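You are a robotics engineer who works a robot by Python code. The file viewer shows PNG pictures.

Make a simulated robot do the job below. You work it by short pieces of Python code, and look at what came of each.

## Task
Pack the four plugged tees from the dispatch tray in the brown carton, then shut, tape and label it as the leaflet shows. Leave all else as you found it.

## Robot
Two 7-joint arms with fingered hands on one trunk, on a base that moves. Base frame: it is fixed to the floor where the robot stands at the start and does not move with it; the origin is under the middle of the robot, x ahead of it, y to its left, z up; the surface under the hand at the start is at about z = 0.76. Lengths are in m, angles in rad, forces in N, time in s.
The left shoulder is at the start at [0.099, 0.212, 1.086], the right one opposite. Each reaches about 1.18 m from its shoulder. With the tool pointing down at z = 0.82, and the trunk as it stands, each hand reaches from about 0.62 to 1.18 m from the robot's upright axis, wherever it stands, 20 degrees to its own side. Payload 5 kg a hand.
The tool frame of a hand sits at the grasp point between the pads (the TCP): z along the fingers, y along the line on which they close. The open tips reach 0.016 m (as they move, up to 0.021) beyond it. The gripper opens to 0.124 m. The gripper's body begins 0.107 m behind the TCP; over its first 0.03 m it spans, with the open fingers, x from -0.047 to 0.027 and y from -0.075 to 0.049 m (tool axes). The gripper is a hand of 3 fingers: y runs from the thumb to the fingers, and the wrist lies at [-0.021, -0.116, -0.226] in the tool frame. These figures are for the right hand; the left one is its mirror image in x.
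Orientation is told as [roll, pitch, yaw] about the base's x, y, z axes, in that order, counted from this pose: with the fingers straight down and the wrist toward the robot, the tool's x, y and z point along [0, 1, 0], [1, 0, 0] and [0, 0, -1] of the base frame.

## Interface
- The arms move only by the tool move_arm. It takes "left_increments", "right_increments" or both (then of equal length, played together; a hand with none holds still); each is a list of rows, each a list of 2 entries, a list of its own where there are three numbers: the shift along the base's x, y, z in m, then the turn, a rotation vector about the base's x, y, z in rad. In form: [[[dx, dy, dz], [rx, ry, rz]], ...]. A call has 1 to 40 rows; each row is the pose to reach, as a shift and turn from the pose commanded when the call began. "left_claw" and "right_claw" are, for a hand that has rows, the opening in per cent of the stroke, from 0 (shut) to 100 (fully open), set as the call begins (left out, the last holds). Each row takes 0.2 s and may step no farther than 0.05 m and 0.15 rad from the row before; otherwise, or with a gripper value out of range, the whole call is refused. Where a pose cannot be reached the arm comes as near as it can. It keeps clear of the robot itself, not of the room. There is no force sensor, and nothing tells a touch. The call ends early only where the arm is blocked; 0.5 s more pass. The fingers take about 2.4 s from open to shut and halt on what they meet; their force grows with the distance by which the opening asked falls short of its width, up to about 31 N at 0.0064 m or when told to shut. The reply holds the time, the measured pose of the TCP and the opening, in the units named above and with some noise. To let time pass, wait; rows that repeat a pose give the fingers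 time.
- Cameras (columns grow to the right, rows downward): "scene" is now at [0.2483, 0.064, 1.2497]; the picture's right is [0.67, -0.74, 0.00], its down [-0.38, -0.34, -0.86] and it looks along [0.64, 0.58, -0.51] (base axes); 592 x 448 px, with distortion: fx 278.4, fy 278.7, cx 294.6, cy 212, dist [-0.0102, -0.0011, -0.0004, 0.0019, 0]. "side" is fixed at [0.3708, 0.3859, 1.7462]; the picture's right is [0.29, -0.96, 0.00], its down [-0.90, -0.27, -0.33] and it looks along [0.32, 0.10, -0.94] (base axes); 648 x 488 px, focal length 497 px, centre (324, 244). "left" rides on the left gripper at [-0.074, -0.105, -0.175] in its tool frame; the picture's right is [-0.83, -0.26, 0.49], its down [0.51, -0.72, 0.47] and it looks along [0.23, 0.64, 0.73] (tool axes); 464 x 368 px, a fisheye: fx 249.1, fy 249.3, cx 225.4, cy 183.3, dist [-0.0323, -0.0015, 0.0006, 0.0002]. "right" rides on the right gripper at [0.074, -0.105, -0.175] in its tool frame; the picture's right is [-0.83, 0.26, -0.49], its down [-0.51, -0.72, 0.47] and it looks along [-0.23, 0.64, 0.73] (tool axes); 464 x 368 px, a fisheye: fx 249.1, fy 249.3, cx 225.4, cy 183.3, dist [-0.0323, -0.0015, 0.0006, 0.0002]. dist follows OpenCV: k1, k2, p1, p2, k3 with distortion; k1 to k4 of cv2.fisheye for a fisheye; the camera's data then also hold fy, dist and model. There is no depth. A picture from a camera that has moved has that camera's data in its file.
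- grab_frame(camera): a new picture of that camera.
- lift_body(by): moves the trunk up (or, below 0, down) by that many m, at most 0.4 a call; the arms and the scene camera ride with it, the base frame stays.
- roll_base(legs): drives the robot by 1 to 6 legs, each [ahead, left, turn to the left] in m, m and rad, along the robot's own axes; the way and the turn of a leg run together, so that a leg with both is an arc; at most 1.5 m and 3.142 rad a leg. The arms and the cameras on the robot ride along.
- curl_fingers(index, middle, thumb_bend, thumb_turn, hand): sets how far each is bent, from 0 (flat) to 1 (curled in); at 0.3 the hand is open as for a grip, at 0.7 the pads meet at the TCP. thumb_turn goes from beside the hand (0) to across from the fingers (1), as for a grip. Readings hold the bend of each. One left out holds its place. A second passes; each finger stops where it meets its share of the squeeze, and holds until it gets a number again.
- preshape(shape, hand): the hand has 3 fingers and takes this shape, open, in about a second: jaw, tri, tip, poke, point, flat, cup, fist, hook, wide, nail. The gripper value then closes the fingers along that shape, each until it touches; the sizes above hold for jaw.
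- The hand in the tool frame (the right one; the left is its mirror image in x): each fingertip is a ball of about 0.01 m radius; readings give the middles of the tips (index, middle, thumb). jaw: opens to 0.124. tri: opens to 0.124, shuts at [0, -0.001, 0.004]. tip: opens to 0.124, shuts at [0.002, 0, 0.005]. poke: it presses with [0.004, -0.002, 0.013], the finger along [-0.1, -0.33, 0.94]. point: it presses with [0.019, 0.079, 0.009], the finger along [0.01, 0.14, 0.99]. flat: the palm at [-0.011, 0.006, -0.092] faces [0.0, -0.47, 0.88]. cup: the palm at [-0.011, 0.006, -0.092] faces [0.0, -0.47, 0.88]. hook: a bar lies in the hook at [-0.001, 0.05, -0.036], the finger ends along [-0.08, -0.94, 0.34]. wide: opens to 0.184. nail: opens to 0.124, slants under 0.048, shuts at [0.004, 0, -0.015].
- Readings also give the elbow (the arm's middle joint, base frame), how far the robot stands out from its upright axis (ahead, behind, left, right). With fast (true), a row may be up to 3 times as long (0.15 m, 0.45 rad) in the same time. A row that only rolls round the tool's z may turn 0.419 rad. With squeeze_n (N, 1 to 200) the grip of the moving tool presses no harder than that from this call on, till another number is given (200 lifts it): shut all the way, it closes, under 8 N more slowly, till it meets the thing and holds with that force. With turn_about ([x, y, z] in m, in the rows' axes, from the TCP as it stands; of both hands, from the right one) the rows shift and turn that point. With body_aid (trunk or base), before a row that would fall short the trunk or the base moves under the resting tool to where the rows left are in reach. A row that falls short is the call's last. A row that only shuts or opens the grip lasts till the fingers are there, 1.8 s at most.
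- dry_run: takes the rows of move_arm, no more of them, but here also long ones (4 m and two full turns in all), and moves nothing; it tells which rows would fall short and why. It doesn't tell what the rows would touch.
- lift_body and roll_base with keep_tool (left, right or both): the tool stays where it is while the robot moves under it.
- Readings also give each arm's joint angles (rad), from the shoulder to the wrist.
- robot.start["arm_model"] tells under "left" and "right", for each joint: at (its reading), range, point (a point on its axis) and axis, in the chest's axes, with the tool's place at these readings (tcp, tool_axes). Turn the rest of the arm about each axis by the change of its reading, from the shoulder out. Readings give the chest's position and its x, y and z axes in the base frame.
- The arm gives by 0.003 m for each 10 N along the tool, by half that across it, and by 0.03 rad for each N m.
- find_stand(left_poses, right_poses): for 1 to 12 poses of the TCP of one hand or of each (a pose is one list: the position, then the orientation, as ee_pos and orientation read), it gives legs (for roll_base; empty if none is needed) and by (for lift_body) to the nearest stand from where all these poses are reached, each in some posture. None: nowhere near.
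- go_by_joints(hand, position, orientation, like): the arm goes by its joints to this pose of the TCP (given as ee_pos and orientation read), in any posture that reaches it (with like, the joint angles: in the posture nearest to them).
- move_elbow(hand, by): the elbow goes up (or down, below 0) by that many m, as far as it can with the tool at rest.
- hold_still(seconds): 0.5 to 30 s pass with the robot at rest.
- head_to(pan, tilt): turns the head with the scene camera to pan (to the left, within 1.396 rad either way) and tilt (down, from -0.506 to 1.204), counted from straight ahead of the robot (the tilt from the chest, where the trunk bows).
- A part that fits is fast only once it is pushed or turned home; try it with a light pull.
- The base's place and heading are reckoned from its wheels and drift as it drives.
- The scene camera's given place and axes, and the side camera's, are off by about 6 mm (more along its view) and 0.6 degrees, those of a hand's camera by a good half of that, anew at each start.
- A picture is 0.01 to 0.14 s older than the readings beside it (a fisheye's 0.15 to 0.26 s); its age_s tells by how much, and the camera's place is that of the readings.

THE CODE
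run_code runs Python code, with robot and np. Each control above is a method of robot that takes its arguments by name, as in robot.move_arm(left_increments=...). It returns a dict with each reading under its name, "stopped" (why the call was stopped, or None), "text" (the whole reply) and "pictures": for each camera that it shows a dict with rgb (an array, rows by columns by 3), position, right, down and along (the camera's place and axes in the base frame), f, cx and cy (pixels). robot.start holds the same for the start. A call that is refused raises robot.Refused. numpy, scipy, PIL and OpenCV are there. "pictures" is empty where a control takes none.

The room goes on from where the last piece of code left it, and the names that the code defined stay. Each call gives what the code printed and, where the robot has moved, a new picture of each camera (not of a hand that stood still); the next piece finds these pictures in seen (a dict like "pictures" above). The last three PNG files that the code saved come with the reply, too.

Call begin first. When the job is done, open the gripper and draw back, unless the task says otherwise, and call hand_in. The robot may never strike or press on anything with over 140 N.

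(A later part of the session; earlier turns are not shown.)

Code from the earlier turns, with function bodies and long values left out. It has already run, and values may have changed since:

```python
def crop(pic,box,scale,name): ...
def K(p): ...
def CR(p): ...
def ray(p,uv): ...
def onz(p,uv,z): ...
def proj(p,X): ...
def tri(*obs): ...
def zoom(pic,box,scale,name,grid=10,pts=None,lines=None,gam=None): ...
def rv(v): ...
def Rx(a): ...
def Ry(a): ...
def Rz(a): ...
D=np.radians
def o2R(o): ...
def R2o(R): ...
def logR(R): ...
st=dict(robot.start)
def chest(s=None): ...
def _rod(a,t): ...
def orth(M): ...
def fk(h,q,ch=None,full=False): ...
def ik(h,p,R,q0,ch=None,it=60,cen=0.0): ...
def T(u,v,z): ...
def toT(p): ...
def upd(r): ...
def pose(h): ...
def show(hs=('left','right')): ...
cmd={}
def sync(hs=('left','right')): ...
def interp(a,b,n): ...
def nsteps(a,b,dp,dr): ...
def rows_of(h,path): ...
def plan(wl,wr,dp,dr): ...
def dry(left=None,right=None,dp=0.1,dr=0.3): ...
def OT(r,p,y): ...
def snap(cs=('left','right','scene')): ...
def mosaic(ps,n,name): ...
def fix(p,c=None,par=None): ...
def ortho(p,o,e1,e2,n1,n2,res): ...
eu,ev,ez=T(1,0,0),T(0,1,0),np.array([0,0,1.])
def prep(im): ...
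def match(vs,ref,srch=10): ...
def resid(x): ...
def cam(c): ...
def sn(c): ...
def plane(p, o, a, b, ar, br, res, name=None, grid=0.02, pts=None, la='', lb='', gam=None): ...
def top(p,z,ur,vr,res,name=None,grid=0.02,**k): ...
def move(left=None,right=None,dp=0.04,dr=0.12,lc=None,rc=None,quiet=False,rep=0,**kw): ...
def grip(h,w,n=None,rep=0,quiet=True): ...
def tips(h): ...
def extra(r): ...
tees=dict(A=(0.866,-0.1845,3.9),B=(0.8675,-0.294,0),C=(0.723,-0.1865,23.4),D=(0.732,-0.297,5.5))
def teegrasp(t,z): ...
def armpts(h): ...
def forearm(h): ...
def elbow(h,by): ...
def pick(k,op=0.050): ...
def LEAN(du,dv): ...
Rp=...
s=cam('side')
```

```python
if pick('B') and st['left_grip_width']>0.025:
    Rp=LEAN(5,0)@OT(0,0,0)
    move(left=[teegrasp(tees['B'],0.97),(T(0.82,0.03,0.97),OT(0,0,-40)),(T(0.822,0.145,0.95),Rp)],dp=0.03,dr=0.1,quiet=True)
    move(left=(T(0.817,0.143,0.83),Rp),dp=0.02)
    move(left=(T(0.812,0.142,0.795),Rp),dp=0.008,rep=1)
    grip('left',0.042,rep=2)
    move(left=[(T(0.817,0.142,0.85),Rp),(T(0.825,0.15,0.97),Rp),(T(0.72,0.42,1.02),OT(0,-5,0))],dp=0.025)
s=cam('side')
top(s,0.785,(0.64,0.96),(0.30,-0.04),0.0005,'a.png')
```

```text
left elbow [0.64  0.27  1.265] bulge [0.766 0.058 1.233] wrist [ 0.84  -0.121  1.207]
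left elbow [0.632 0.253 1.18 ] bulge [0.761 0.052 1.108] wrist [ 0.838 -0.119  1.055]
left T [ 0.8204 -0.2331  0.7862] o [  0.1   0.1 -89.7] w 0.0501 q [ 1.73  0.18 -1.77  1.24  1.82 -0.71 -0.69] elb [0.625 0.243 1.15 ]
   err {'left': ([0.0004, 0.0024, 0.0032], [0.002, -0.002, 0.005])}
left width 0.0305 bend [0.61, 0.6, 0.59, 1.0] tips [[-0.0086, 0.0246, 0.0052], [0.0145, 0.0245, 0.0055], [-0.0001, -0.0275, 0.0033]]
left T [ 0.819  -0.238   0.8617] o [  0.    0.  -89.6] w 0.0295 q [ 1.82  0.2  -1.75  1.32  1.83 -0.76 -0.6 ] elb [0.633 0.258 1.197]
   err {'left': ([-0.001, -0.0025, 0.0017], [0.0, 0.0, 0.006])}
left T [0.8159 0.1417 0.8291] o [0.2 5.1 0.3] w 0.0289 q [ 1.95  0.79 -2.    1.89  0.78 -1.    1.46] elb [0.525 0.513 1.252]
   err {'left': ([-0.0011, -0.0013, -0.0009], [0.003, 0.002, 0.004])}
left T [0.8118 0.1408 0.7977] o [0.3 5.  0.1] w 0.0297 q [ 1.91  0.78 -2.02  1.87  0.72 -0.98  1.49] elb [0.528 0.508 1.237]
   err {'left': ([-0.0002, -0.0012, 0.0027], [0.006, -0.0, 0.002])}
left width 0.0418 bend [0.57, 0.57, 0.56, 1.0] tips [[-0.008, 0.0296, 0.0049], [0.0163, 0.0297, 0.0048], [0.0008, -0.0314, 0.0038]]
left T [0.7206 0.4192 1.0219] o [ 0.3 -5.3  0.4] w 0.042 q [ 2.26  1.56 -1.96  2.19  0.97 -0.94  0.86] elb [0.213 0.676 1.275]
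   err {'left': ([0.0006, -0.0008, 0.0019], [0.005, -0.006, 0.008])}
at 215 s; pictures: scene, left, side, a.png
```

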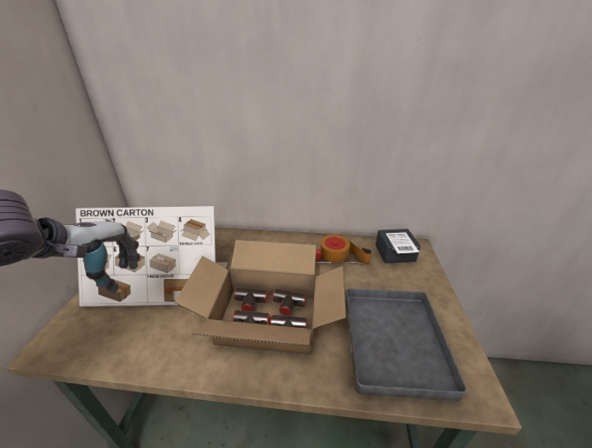

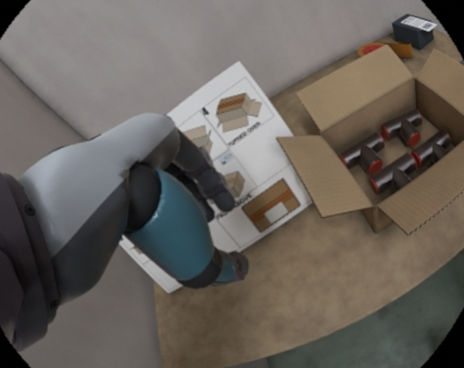

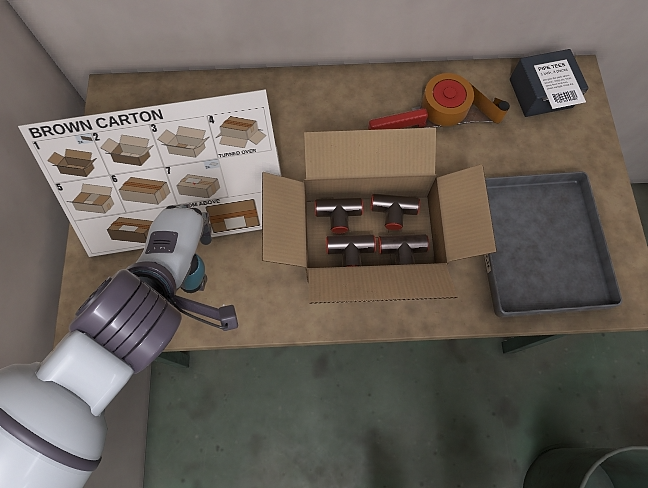

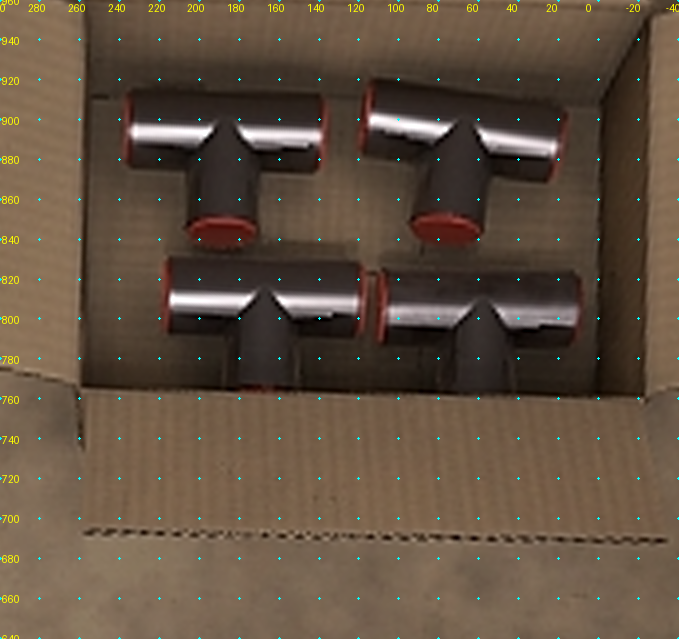

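```python
def flap_pose(h,hinge,out,th,r,R,gap=0.002,tp=None):
    d=np.cos(D(th))*out+np.sin(D(th))*ez
    n=np.sin(D(th))*out-np.cos(D(th))*ez   # outer face normal
    tp=np.array(st[h+'_fingertips'] if tp is None else tp)@R.T
    i=np.argmin(tp@n)
    lat=np.cross(ez,out)
    t=tp[i]-lat*(tp[i]@lat)
    return (hinge+r*d+n*(0.01+gap)-t,R)
grip('right',0,rep=1)
HR=T(0.828,-0.004,0.860)
def RRf(eps): return LEAN(0,-(90-eps))@OT(0,0,0)
pre=flap_pose('right',HR,-ev,20,0.13,RRf(25))
way=[flap_pose('right',HR,-ev,th,0.07,RRf(e)) for th,e in [(24,25),(35,27),(50,32),(65,38),(80,44),(95,50),(110,55),(125,60),(140,65),(155,70),(170,72),(180,75),(190,75)]]
for w in [pre]+way: print(toT(w[0]).round(3),end=' ')
up=(pre[0]+[0,0,0.1],pre[1])
dry(right=[up,pre]+way)
move(right=[up,pre],dr=0.14); forearm('right')
```

```text
right width 0.0001 bend [0.71, 0.72, 0.72, 1.0] tips [[0.0082, 0.005, 0.0047], [-0.0139, 0.0015, 0.0033], [-0.0005, -0.0058, 0.0024]]
[ 0.828 -0.138  0.888] [ 0.828 -0.081  0.872] [ 0.828 -0.076  0.885] [ 0.828 -0.067  0.901] [ 0.828 -0.053  0.915] [ 0.828 -0.037  0.924] [ 0.828 -0.019  0.929] [ 0.828 -0.001  0.929] [0.828 0.017 0.924] [0.828 0.032 0.915] [0.828 0.045 0.902] [0.828 0.075 0.891] [0.828 0.079 0.879] [0.828 0.08  0.866] every row is in reach
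right fingertips at the last pose, as now bent (base frame): [[0.752, 0.366, 0.864], [0.757, 0.345, 0.86], [0.745, 0.353, 0.865]]
right T [ 0.8261 -0.1398  0.8882] o [65.   0.1  0.4] w 0.0001 q [ 1.11  0.97 -1.08  1.75  1.89 -0.25  0.43] elb [ 0.36  -0.605  1.062]
   err {'right': ([-0.0019, -0.0018, 0.0005], [0.001, 0.002, 0.006])}
right elbow [ 0.361 -0.605  1.062] bulge [ 0.565 -0.476  1.001] wrist [ 0.713 -0.354  0.966]
at 222 s; pictures: scene, right, side
```

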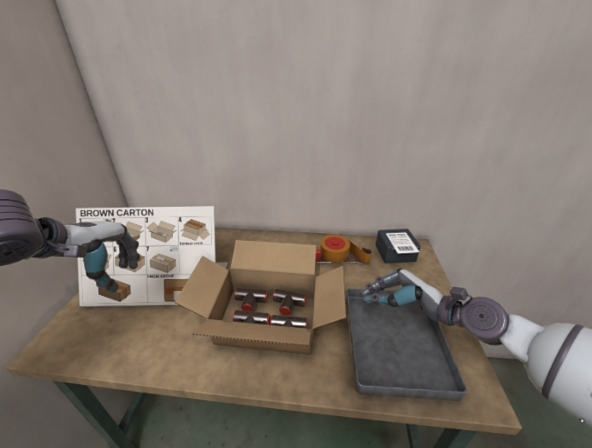

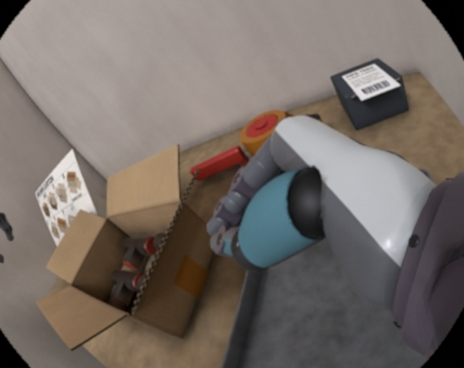

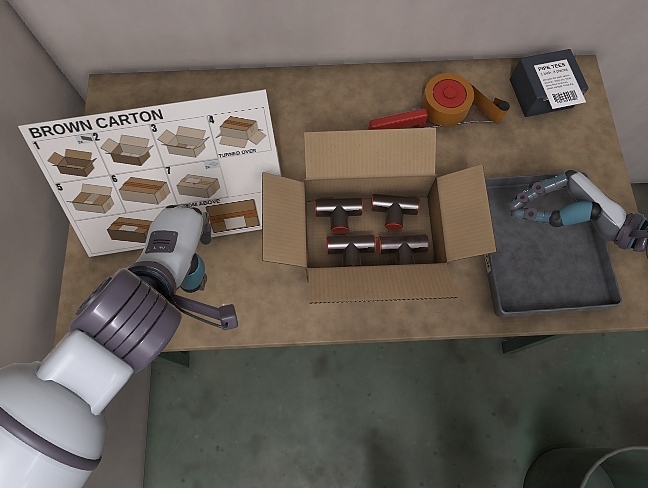

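```python
move(right=way[:8],dp=0.012,dr=0.08); forearm('right')
zoom(cam('scene'),(170,200,380,360),4,'b.png',None)
```

```text
right T [0.8266 0.0164 0.9261] o [30.   0.2 -0.2] w 0.0001 q [ 1.38  0.66 -1.19  1.92  0.68 -1.03  1.4 ] elb [ 0.493 -0.496  1.066]
   err {'right': ([-0.0014, -0.0005, 0.0019], [0.0, 0.004, -0.004])}
right elbow [ 0.494 -0.496  1.065] bulge [ 0.629 -0.287  1.085] wrist [ 0.711 -0.113  1.112]
at 226 s; pictures: scene, right, side, b.png
```

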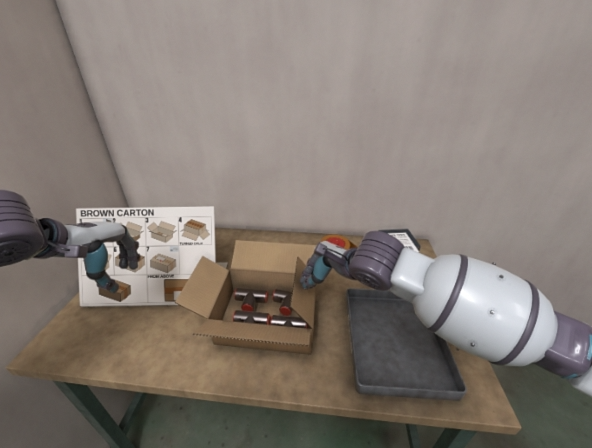

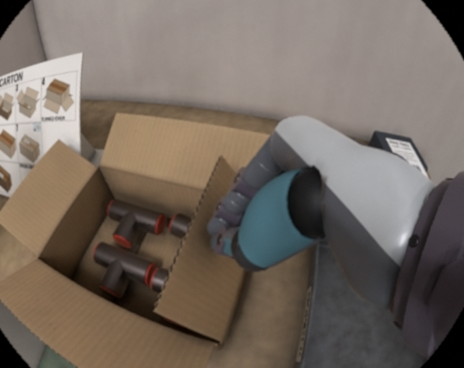

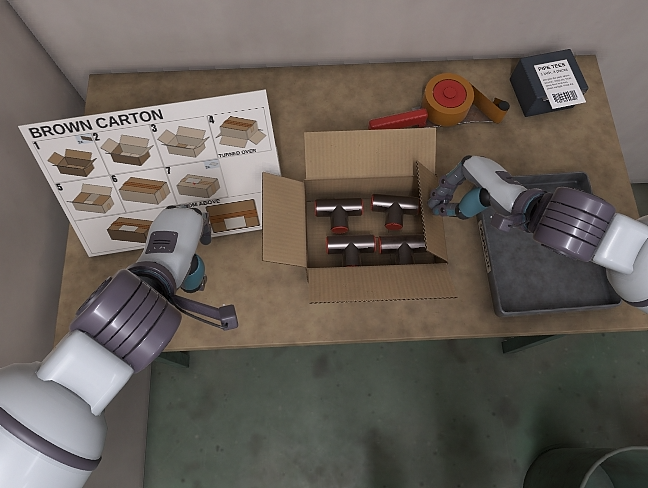

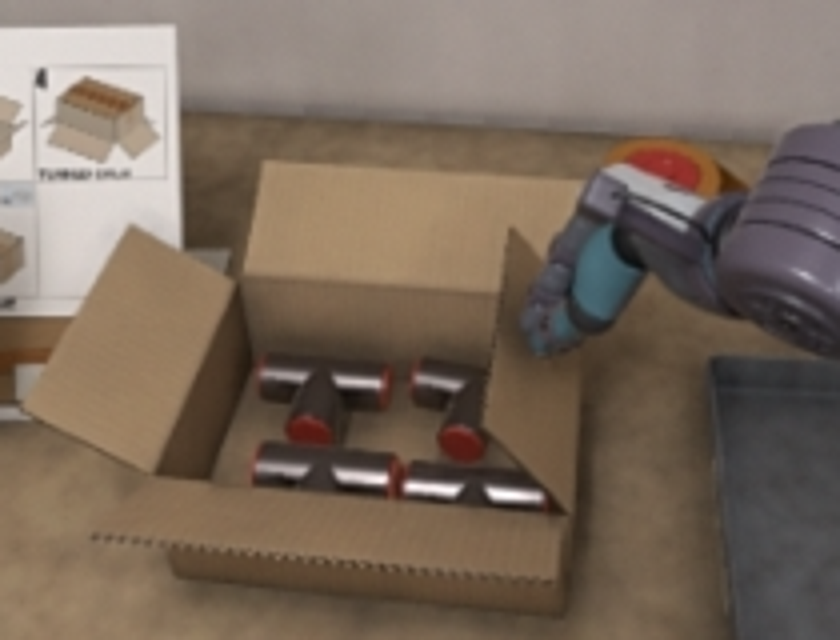

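```python
w2=[flap_pose('right',HR,-ev,th,r_,RRf(e)) for th,r_,e in [(140,0.07,65),(155,0.068,70),(170,0.07,72),(180,0.068,75),(192,0.066,78)]]
move(right=w2,dp=0.01,dr=0.08,rep=4)
c1=cam('scene'); s1=cam('side')
move(right=[(T(0.828,0.05,0.90),RRf(75)),(T(0.828,0.0,0.97),RRf(70)),(T(0.80,-0.12,1.02),RRf(70))],dp=0.015)
robot.hold_still(seconds=2)
c2=cam('scene')
mosaic([zoom(c1,(170,200,380,360),3,None,None),zoom(c2,(170,200,380,360),3,None,None)],2,'b.png')
```

```text
right T [0.8259 0.0772 0.8656] o [11.9  0.1  0.2] w 0.0001 q [ 1.44  0.44 -1.33  1.79  0.52 -1.3   1.38] elb [ 0.548 -0.399  1.057]
   err {'right': ([-0.0021, 0.0012, 0.0015], [-0.002, 0.002, 0.003])}
right T [ 0.7979 -0.1191  1.0201] o [19.9  0.2  0. ] w 0.0001 q [ 1.49  0.9  -1.11  2.09  0.9  -1.2   1.24] elb [ 0.449 -0.584  1.146]
   err {'right': ([-0.0021, 0.0009, 0.0001], [-0.001, 0.003, 0.0])}
at 236 s; pictures: scene, right, side, b.png
```

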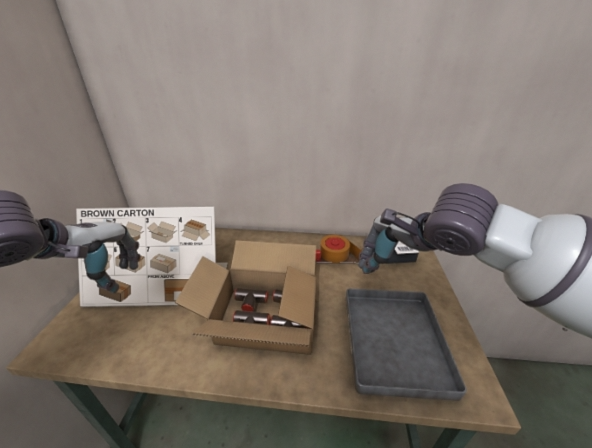

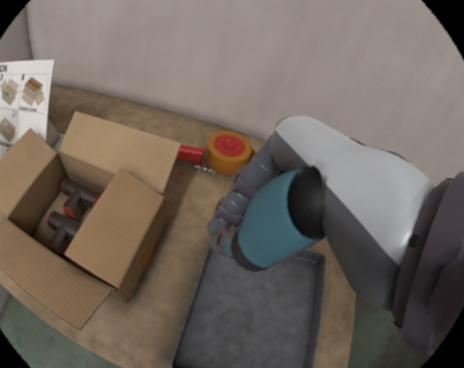

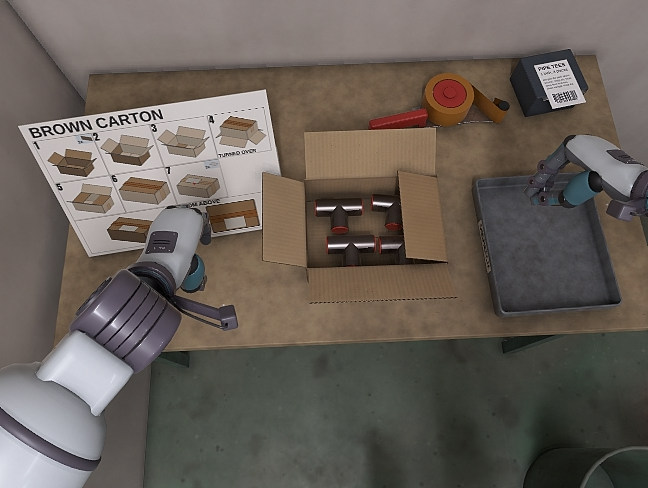

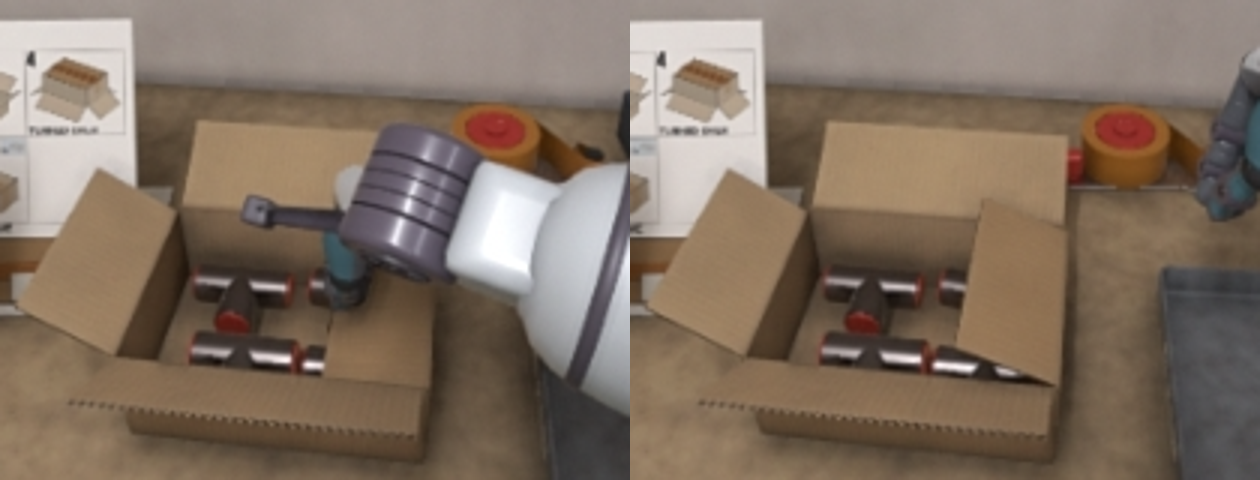

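```python
s=cam('side')
for a,b in [((398.5,171),(170+(983-630)/3,200+199/3)),((404,259),(170+(958-630)/3,200+344/3))]:
    X,e=tri((s,a),(c2,b)); d=toT(X-HR); print(toT(X),e,np.degrees(np.arctan2(d[2],d[1])))
w3=[flap_pose('right',HR,-ev,th,r_,RRf(e)) for th,r_,e in [(140,0.07,78),(160,0.068,78),(180,0.066,78),(195,0.066,80),(208,0.066,82)]]
move(right=[(T(0.828,0.03,0.97),RRf(78))],quiet=True)
move(right=w3,dp=0.01,dr=0.08,rep=4)
c1=cam('scene')
move(right=[(T(0.828,0.06,0.88),RRf(80)),(T(0.828,0.03,0.97),RRf(70)),(T(0.80,-0.12,1.02),RRf(70))],dp=0.015)
robot.hold_still(seconds=2)
c2=cam('scene')
mosaic([zoom(c1,(170,200,380,360),3,None,None),zoom(c2,(170,200,380,360),3,None,None)],2,'b.png')
```

```text
[0.9158 0.0738 0.894 ] [0.3, 0.2] 23.588992796989732
[0.7423 0.0781 0.8962] [2.5, 1.9] 23.79153414158542
right T [0.826  0.0754 0.846 ] o [7.9 0.  0.1] w 0.0001 q [ 1.45  0.42 -1.38  1.76  0.5  -1.34  1.38] elb [ 0.551 -0.391  1.058]
   err {'right': ([-0.002, 0.0019, 0.0014], [-0.002, -0.0, 0.001])}
right T [ 0.7988 -0.119   1.0212] o [19.8  0.3 -0.1] w 0.0001 q [ 1.5   0.9  -1.11  2.09  0.9  -1.21  1.24] elb [ 0.45  -0.583  1.143]
   err {'right': ([-0.0012, 0.001, 0.0012], [-0.003, 0.005, -0.002])}
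at 249 s; pictures: scene, side, b.png
```

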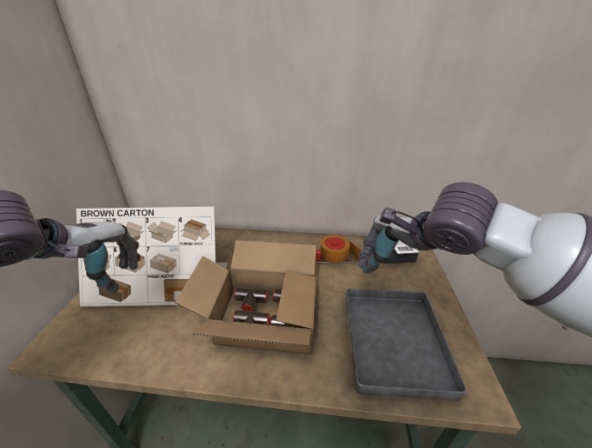

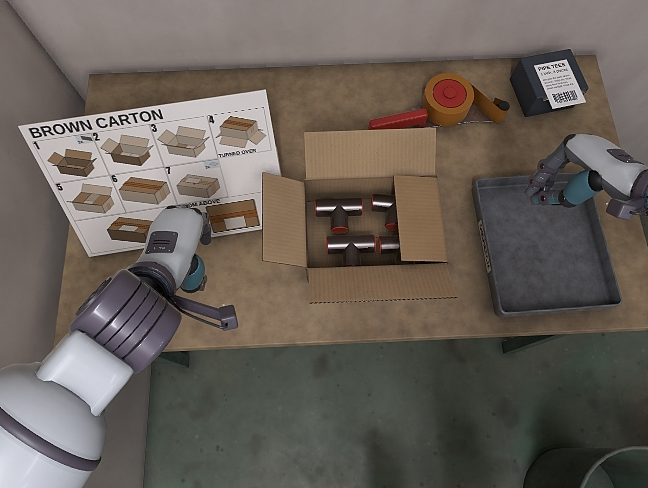

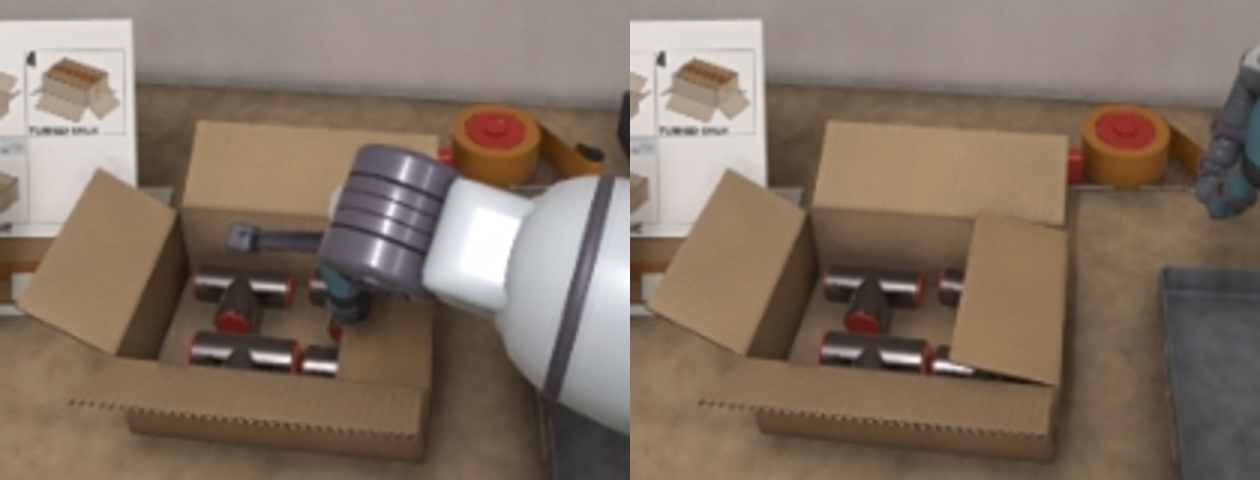

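```python
w3=[flap_pose('right',HR,-ev,th,r_,RRf(e)) for th,r_,e in [(150,0.07,80),(180,0.066,80),(200,0.066,84),(215,0.066,88)]]
move(right=[(T(0.828,0.03,0.97),RRf(80))],quiet=True)
move(right=w3,dp=0.01,dr=0.08,rep=4)
move(right=[(T(0.828,0.06,0.88),RRf(85)),(T(0.828,0.03,0.97),RRf(70)),(T(0.76,-0.18,1.02),RRf(70))],dp=0.02,quiet=True)
grip('left',0,rep=1)
HL=T(0.81,0.256,0.860)
def RLf(eps): return LEAN(0,(90-eps))@OT(0,0,0)
pre=flap_pose('left',HL,ev,20,0.125,RLf(25))
wayL=[flap_pose('left',HL,ev,th,r_,RLf(e)) for th,r_,e in [(24,.07,25),(35,.07,27),(50,.07,32),(65,.07,38),(80,.07,44),(95,.07,50),(110,.07,55),(125,.07,60),(140,.07,65),(155,.068,70),(170,.07,72),(180,.068,76),(200,.066,84),(215,.066,88)]]
up=(pre[0]+T(-0.04,0,0.09),pre[1])
dry(left=[up,pre]+wayL)
move(left=[up,pre],dr=0.12,dp=0.03); forearm('left'); print(st['stands out'])
```

```text
right T [0.8264 0.0746 0.8356] o [1.9 0.3 0.1] w 0.0001 q [ 1.48  0.38 -1.42  1.73  0.49 -1.4   1.36] elb [ 0.561 -0.372  1.067]
   err {'right': ([-0.0016, 0.0034, -0.0002], [-0.002, 0.005, 0.001])}
left width 0.0 bend [0.7, 0.72, 0.7, 1.0] tips [[-0.0067, 0.0055, 0.0049], [0.0155, 0.0036, 0.0027], [0.0011, -0.0061, 0.0029]]
every row is in reach
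left fingertips at the last pose, as now bent (base frame): [[0.709, 0.438, 0.831], [0.7, 0.458, 0.833], [0.695, 0.441, 0.833]]
left T [0.81   0.3832 0.8894] o [-64.9  -0.1  -0. ] w 0.0 q [ 0.83  1.18 -0.72  1.46  2.62 -0.68 -0.32] elb [0.276 0.631 1.104]
   err {'left': ([-0.0, -0.0017, 0.0019], [0.001, -0.002, -0.001])}
left elbow [0.275 0.63  1.106] bulge [0.51  0.626 1.023] wrist [0.694 0.596 0.967]
[0.763, 0.26, 0.74, 0.704]
at 266 s; pictures: scene, right, left, side
```

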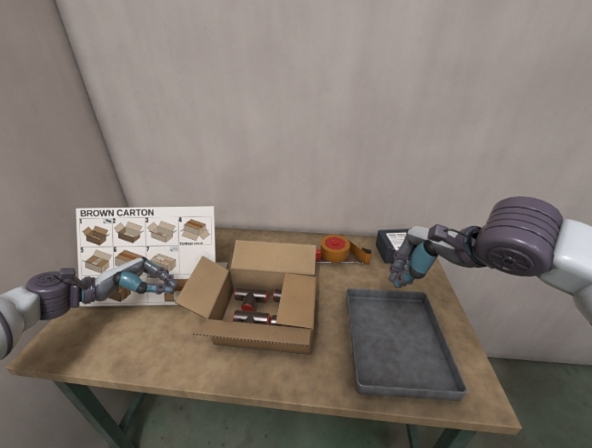

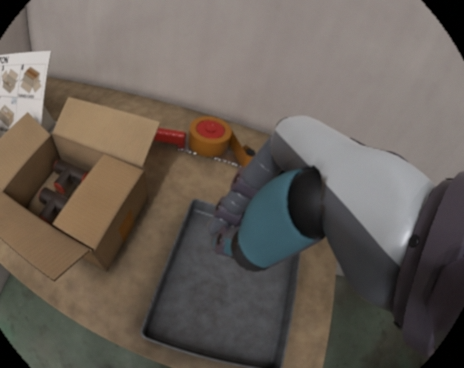

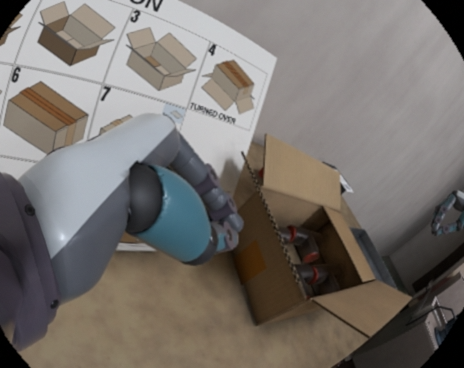

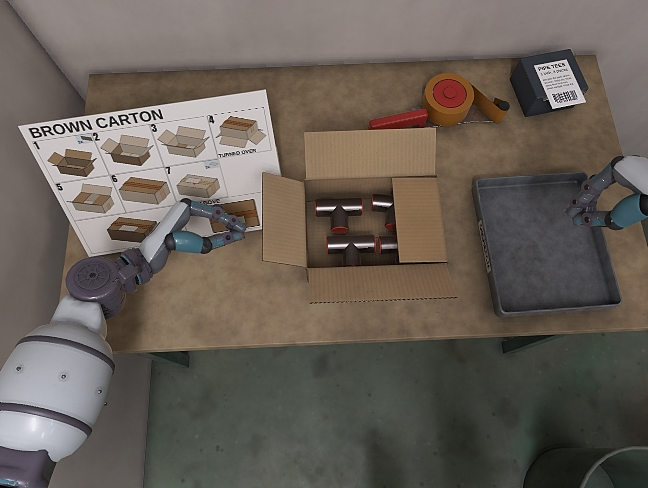

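```python
zoom(sn('left'),(0,0,270,180),4.5,'a.png',None)
move(left=wayL,dp=0.012,dr=0.08,rep=4); forearm('left')
move(left=[(T(0.81,0.19,0.88),RLf(85)),(T(0.81,0.22,0.97),RLf(75)),(T(0.72,0.42,1.02),RLf(80))],dp=0.02,quiet=True)
robot.hold_still(seconds=1)
c2=cam('scene'); s=cam('side')
zoom(c2,(190,225,340,360),6,'b.png',10)
zoom(s,(290,120,470,315),5,'c.png',10)
```

```text
left T [0.8093 0.1775 0.8368] o [-1.7 -0.2  0.3] w 0.0 q [ 1.31  0.92 -1.23  1.96  0.57 -1.18  1.13] elb [0.424 0.555 1.092]
   err {'left': ([-0.0007, -0.0022, 0.0016], [0.005, -0.004, 0.005])}
left elbow [0.423 0.556 1.095] bulge [0.585 0.369 1.069] wrist [0.691 0.206 1.06 ]
at 279 s; pictures: scene, left, side, a.png, b.png, c.png
```

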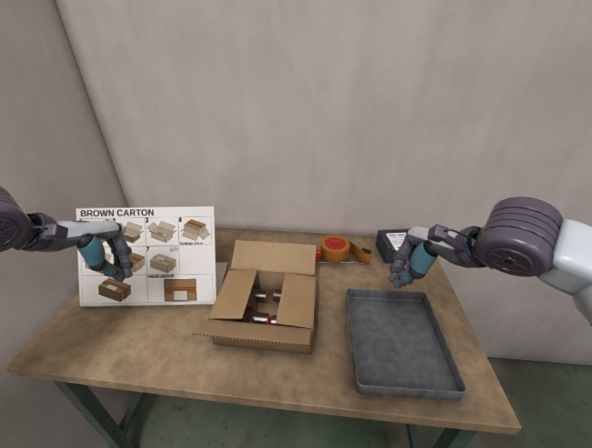

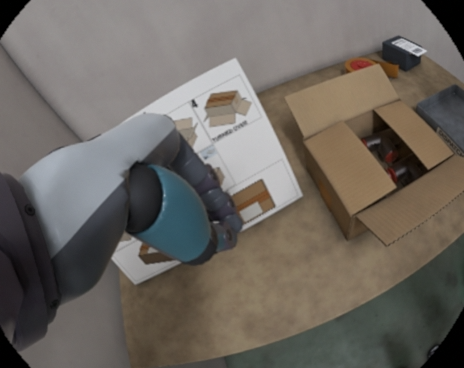

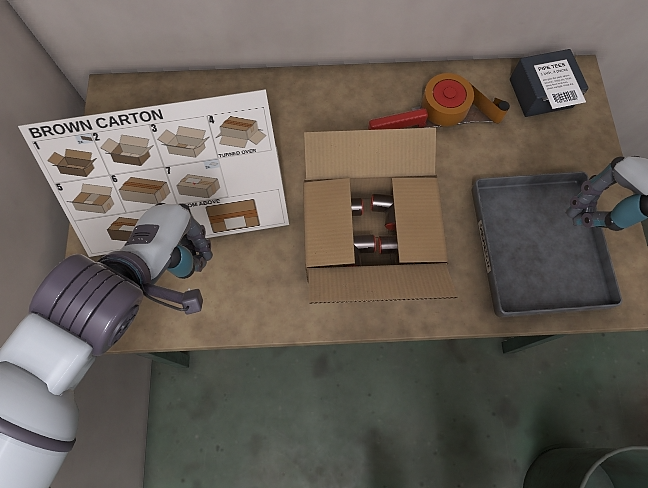

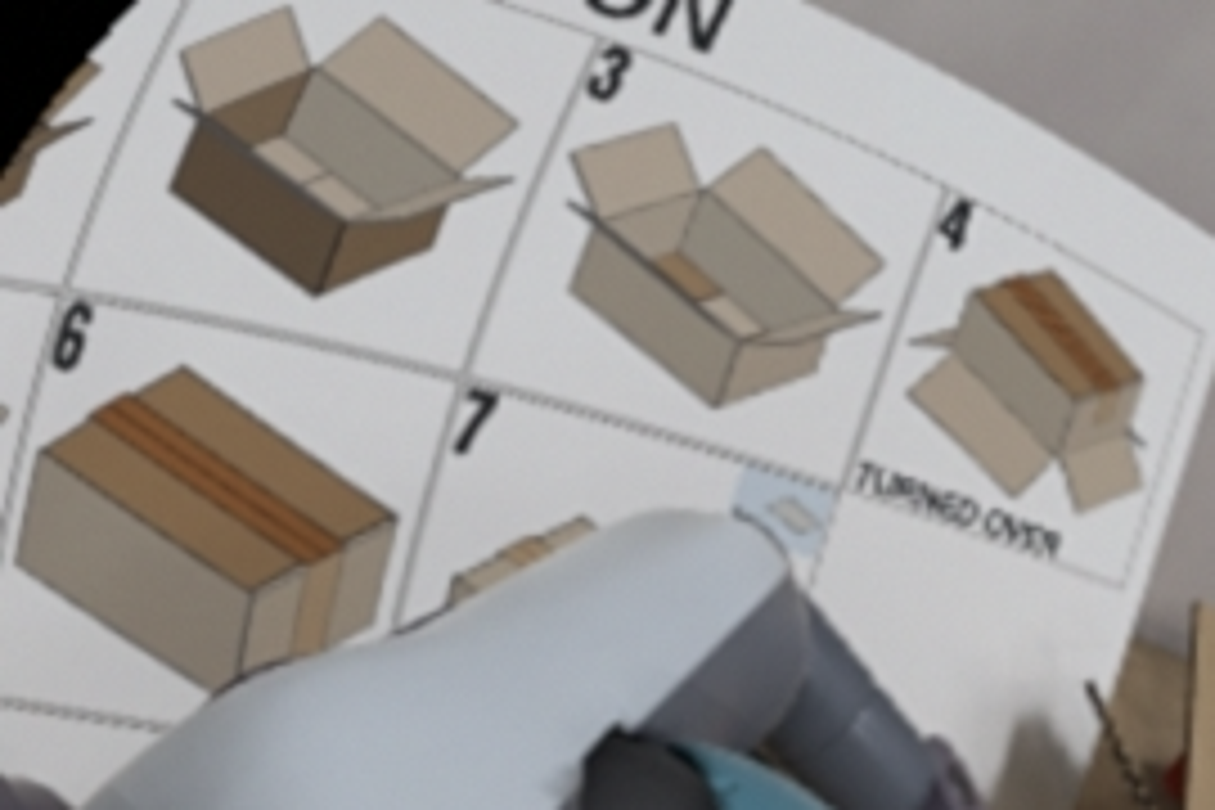

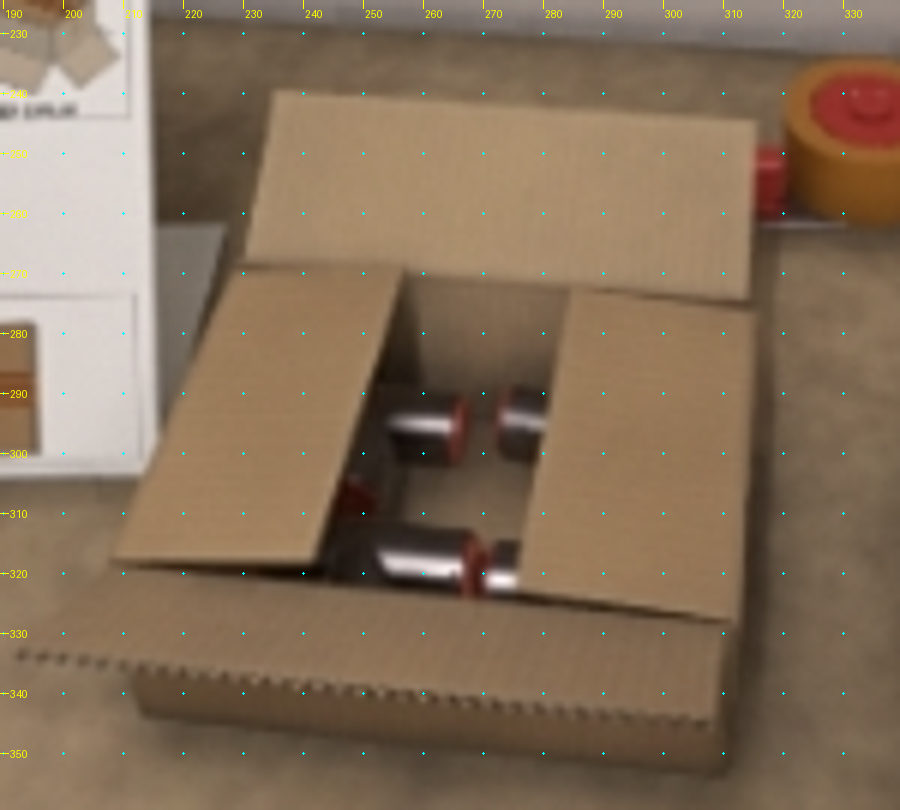

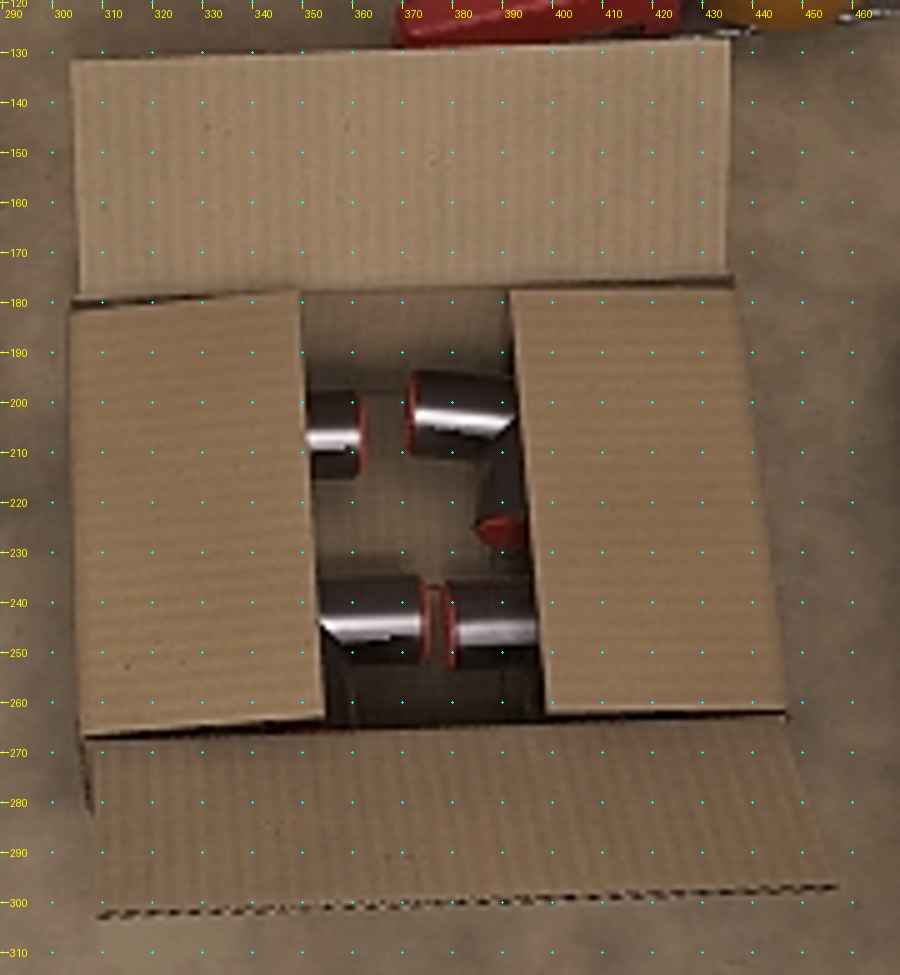

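```python
HB=T(0.921,0.022,0.863)
def RB(eps,yaw): return Rz(D(yaw))@RRf(eps)
wayB=[flap_pose('right',HB+ev*dv,eu,th,r_,RB(e,y)) for th,r_,e,y,dv in [(20,.072,22,20,0),(35,.07,24,20,0),(50,.07,26,20,0),(65,.07,28,20,0),(80,.07,30,20,0),(95,.07,34,20,0),(110,.07,38,20,0.003),(125,.07,42,15,0.008),(140,.068,48,10,0.015),(155,.066,55,5,0.025),(168,.066,62,0,0.035),(180,.066,70,0,0.05)]]
pre=(wayB[0][0]+T(0,-0.06,0.005),wayB[0][1]); up=(pre[0]+T(0,-0.02,0.1),pre[1])
print([toT(w[0]).round(3).tolist() for w in [pre]+wayB])
dry(right=[up,pre]+wayB)
ok=move(right=[up,pre],dp=0.03); forearm('right')
```

```text
[[0.991, -0.038, 0.876], [0.991, 0.022, 0.871], [0.983, 0.022, 0.888], [0.981, 0.022, 0.91], [0.968, 0.022, 0.923], [0.951, 0.022, 0.931], [0.933, 0.022, 0.936], [0.914, 0.025, 0.935], [0.897, 0.03, 0.929], [0.874, 0.037, 0.928], [0.864, 0.047, 0.913], [0.858, 0.057, 0.898], [0.854, 0.072, 0.883]]
every row is in reach
right fingertips at the last pose, as now bent (base frame): [[0.779, 0.368, 0.881], [0.783, 0.346, 0.876], [0.772, 0.355, 0.881]]
right T [ 0.9897 -0.0363  0.8772] o [68.   0.1 20.2] w 0.0001 q [ 1.29  0.36 -0.8   0.86  2.06 -0.96 -0.14] elb [ 0.527 -0.375  1.008]
   err {'right': ([-0.0009, 0.0017, 0.0017], [-0.001, 0.001, 0.003])}
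right elbow [ 0.528 -0.374  1.009] bulge [ 0.769 -0.333  0.96 ] wrist [ 0.956 -0.28   0.941]
at 282 s; pictures: scene, right, side
```

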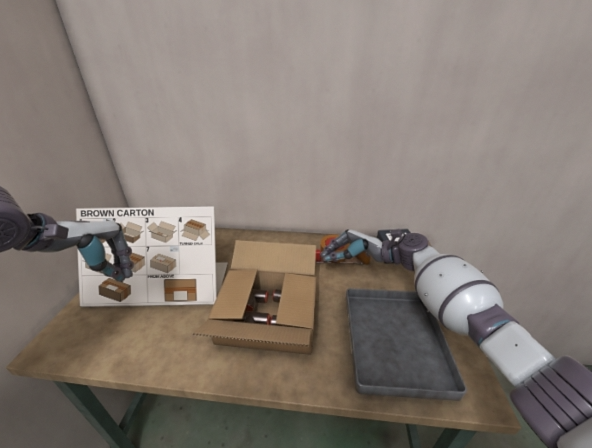

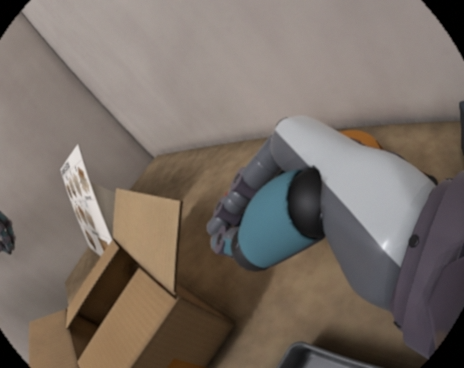

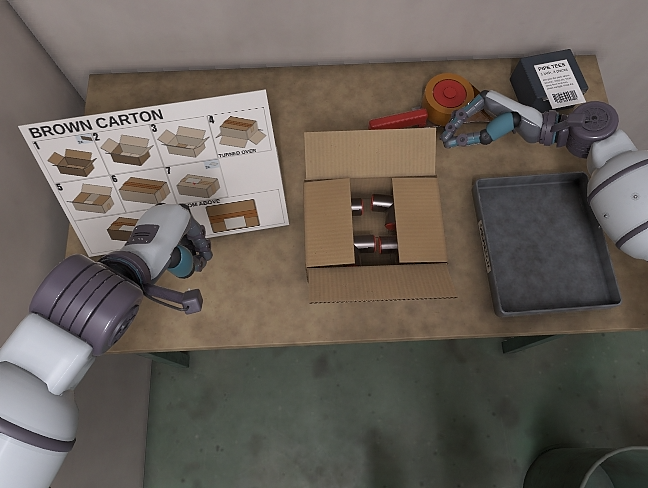

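```python
move(right=wayB[:8],dp=0.012,dr=0.08); forearm('right')
```

```text
right T [0.8994 0.0291 0.9348] o [47.7 -0.2 15. ] w 0.0001 q [ 1.42  0.62 -1.18  1.55  1.42 -0.62  0.7 ] elb [ 0.51  -0.479  1.073]
   err {'right': ([0.0028, -0.0009, 0.0056], [-0.004, -0.005, -0.0])}
right elbow [ 0.51  -0.48   1.072] bulge [ 0.701 -0.32   1.063] wrist [ 0.833 -0.177  1.068]
at 287 s; pictures: scene, right, side
```

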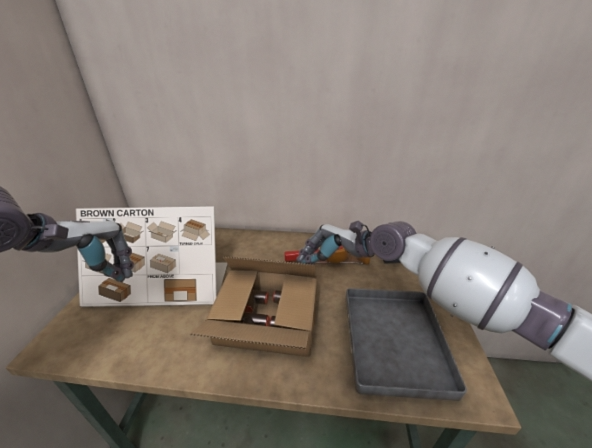

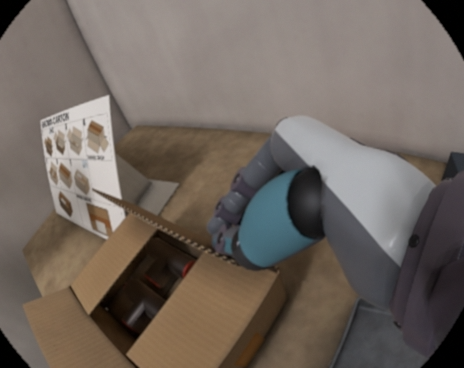

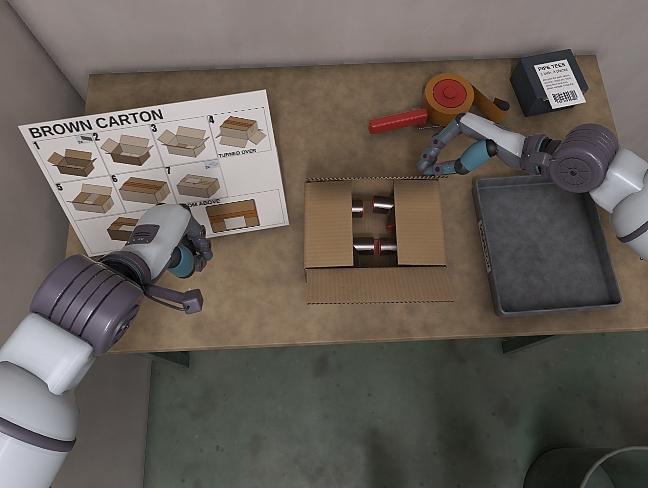

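```python
HB=T(0.914,0.022,0.863)
wayB2=[flap_pose('right',HB+ev*dv,eu,th,r_,RB(e,y)) for th,r_,e,y,dv in [(135,.068,48,10,0.015),(150,.066,55,5,0.025),(165,.064,62,0,0.035),(175,.064,70,0,0.05),(180,.064,75,0,0.06)]]
move(right=wayB2,dp=0.008,dr=0.06,rep=3)
c1=cam('scene'); s1=cam('side')
p=toT(cmd['right'][0])
move(right=[(T(p[0]+0.01,p[1],0.93),RRf(75)),(T(0.87,p[1],0.99),RRf(75)),(T(0.76,-0.18,1.02),RRf(70))],dp=0.02,quiet=True)
robot.hold_still(seconds=1)
c2=cam('scene'); s2=cam('side')
mosaic([zoom(c1,(170,200,380,360),3,None,None),zoom(c2,(170,200,380,360),3,None,None),zoom(s1,(280,150,490,315),3,None,None),zoom(s2,(280,150,490,315),3,None,None)],2,'b.png')
```

```text
right T [0.8456 0.0834 0.8857] o [15.   0.2  0.2] w 0.0001 q [ 1.48  0.44 -1.34  1.76  0.58 -1.24  1.39] elb [ 0.557 -0.402  1.076]
   err {'right': ([-0.0024, 0.0014, 0.0045], [0.0, 0.003, 0.003])}
at 297 s; pictures: scene, right, side, b.png
```

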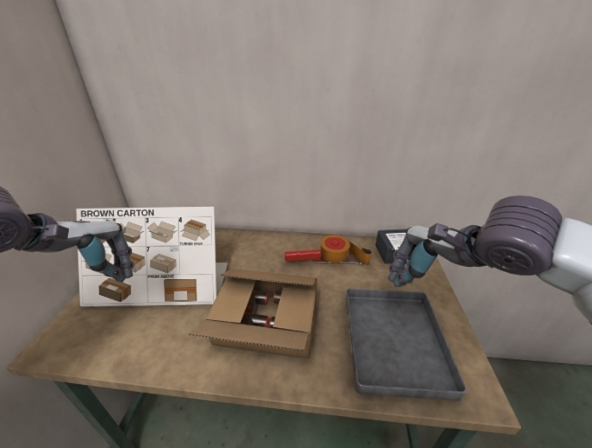

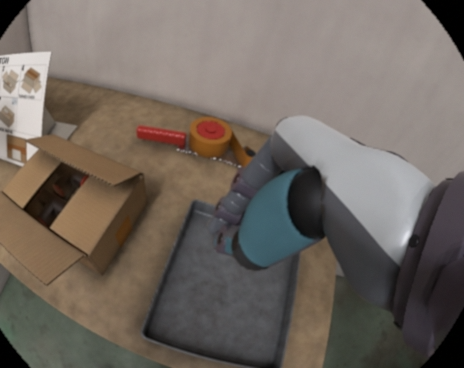

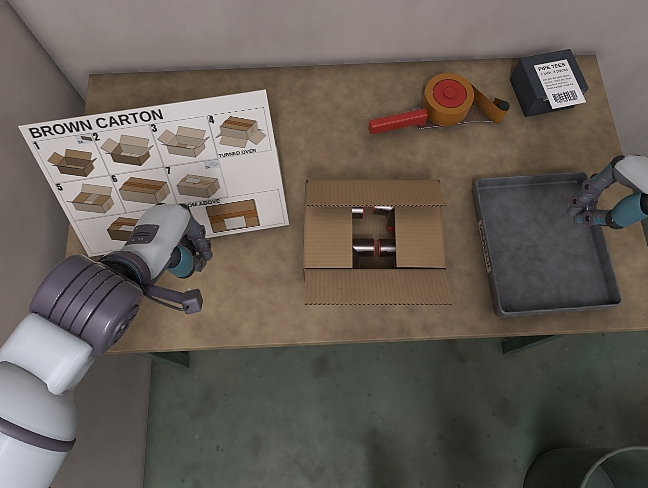

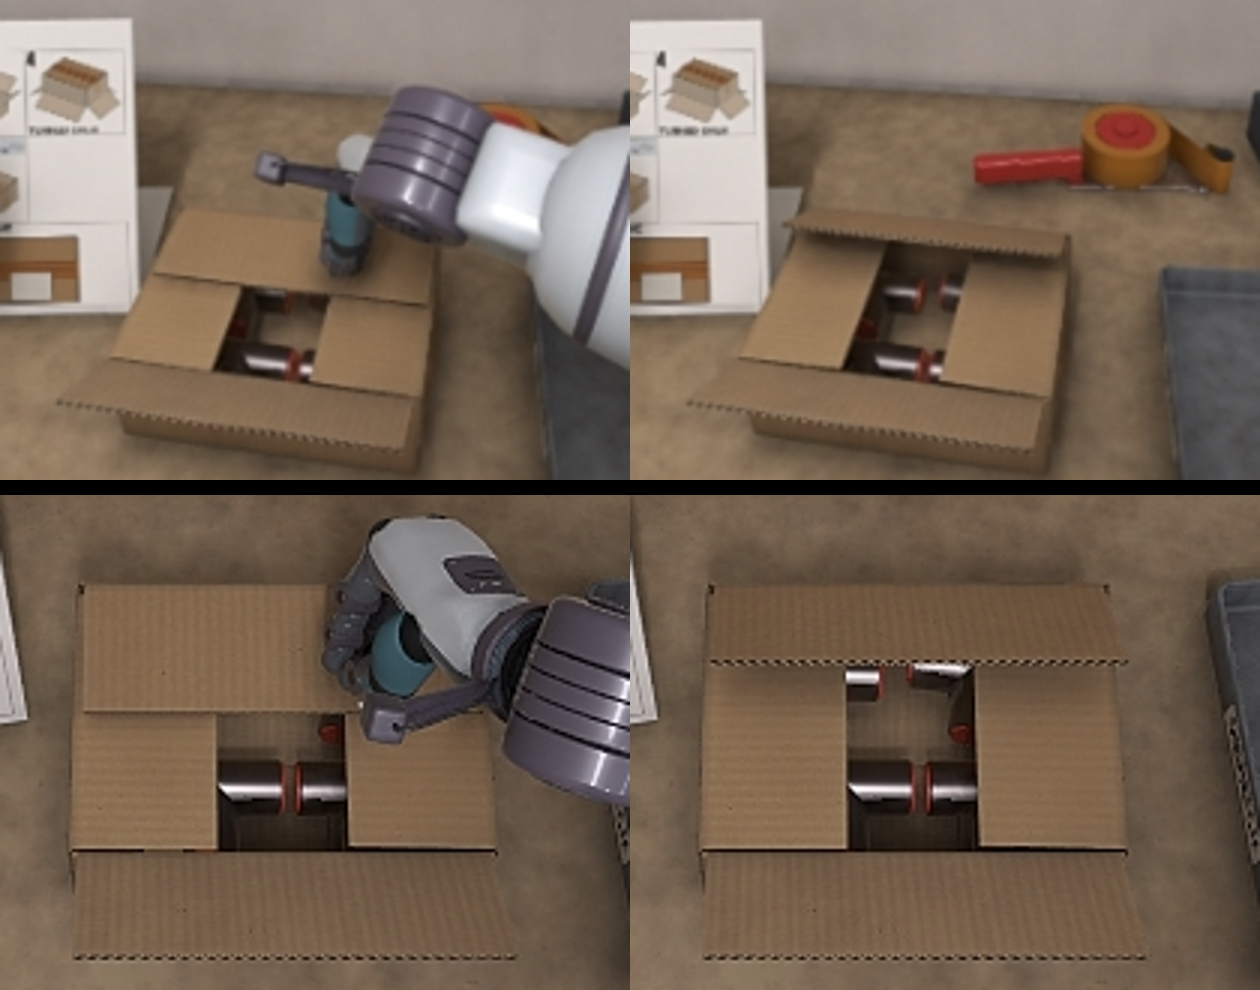

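```python
fl=toT(onz(s2,(304.3,268.5),0.862)); fr=toT(onz(s2,(445.5,269),0.862)); print(fl,fr)
bl=toT(onz(s2,(306.5,180),0.865)); br=toT(onz(s2,(439.5,180.3),0.865)); print(bl,br)
HF=T(fr[0]+0.002,fr[1]+0.04,0.863)
wayF=[flap_pose('right',HF+ev*dv+eu*du,-eu,th,r_,RB(e,y)) for th,r_,e,y,dv,du in [(20,.072,22,-35,0,0),(35,.07,24,-35,0,0),(50,.07,26,-35,0,0),(65,.07,28,-35,0,0),(80,.07,30,-35,0,0),(95,.07,34,-35,0,0.002),(110,.07,38,-30,0.003,0.004),(125,.07,42,-25,0.008,0.005),(140,.066,48,-15,0.015,0.006),(155,.064,55,-5,0.025,0.006),(168,.062,62,0,0.035,0.006),(180,.062,72,0,0.05,0.006)]]
pre=(wayF[0][0]+T(-0.05,-0.05,0.005),wayF[0][1]); up=(pre[0]+T(0,-0.02,0.1),pre[1])
print([toT(w[0]).round(3).tolist() for w in [pre]+wayF])
dry(right=[up,pre]+wayF)
ok=move(right=[up,pre],dp=0.03); forearm('right')
```

```text
[0.7416 0.2622 0.862 ] [0.7262 0.0011 0.862 ]
[0.9213 0.2504 0.865 ] [ 0.906  -0.0103  0.865 ]
[[0.598, -0.009, 0.876], [0.648, 0.041, 0.871], [0.655, 0.041, 0.888], [0.665, 0.041, 0.904], [0.679, 0.041, 0.917], [0.695, 0.041, 0.925], [0.715, 0.041, 0.93], [0.736, 0.044, 0.93], [0.765, 0.049, 0.94], [0.778, 0.056, 0.926], [0.787, 0.066, 0.911], [0.791, 0.076, 0.897], [0.795, 0.091, 0.882]]
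right hand would fall short: row 3, 4, 5 (row 3: joint 4 at its end (1 is at the shoulder); short by 0.023 m and 0.105 rad; another posture of the arm reaches the last pose; with body_aid the robot looks for a place from which the rows are in reach)
right fingertips at the last pose, as now bent (base frame): [[0.717, 0.366, 0.88], [0.722, 0.344, 0.875], [0.712, 0.354, 0.88]]
  note: ['right hand out of reach, approached as far as the arm can: row 6 (row 6: joint 4 at its end (1 is at the shoulder); short by 0.004 m and 0.017 rad)']
!!STOP None {'right': (np.float64(0.14695373363681904), np.float64(0.35455054971380773))}
right T [ 0.6571 -0.0787  0.9908] o [ 51.6  -3.2 -22.9] w 0.0001 q [ 0.99  1.02 -1.04  2.51  0.09 -1.09  2.17] elb [ 0.323 -0.622  1.062]
   err {'right': ([0.0, 0.0, 0.0], [0.0, 0.0, 0.0])}
right elbow [ 0.322 -0.62   1.062] bulge [ 0.417 -0.391  1.08 ] wrist [ 0.469 -0.205  1.11 ]
at 298 s; pictures: scene, right, side
```

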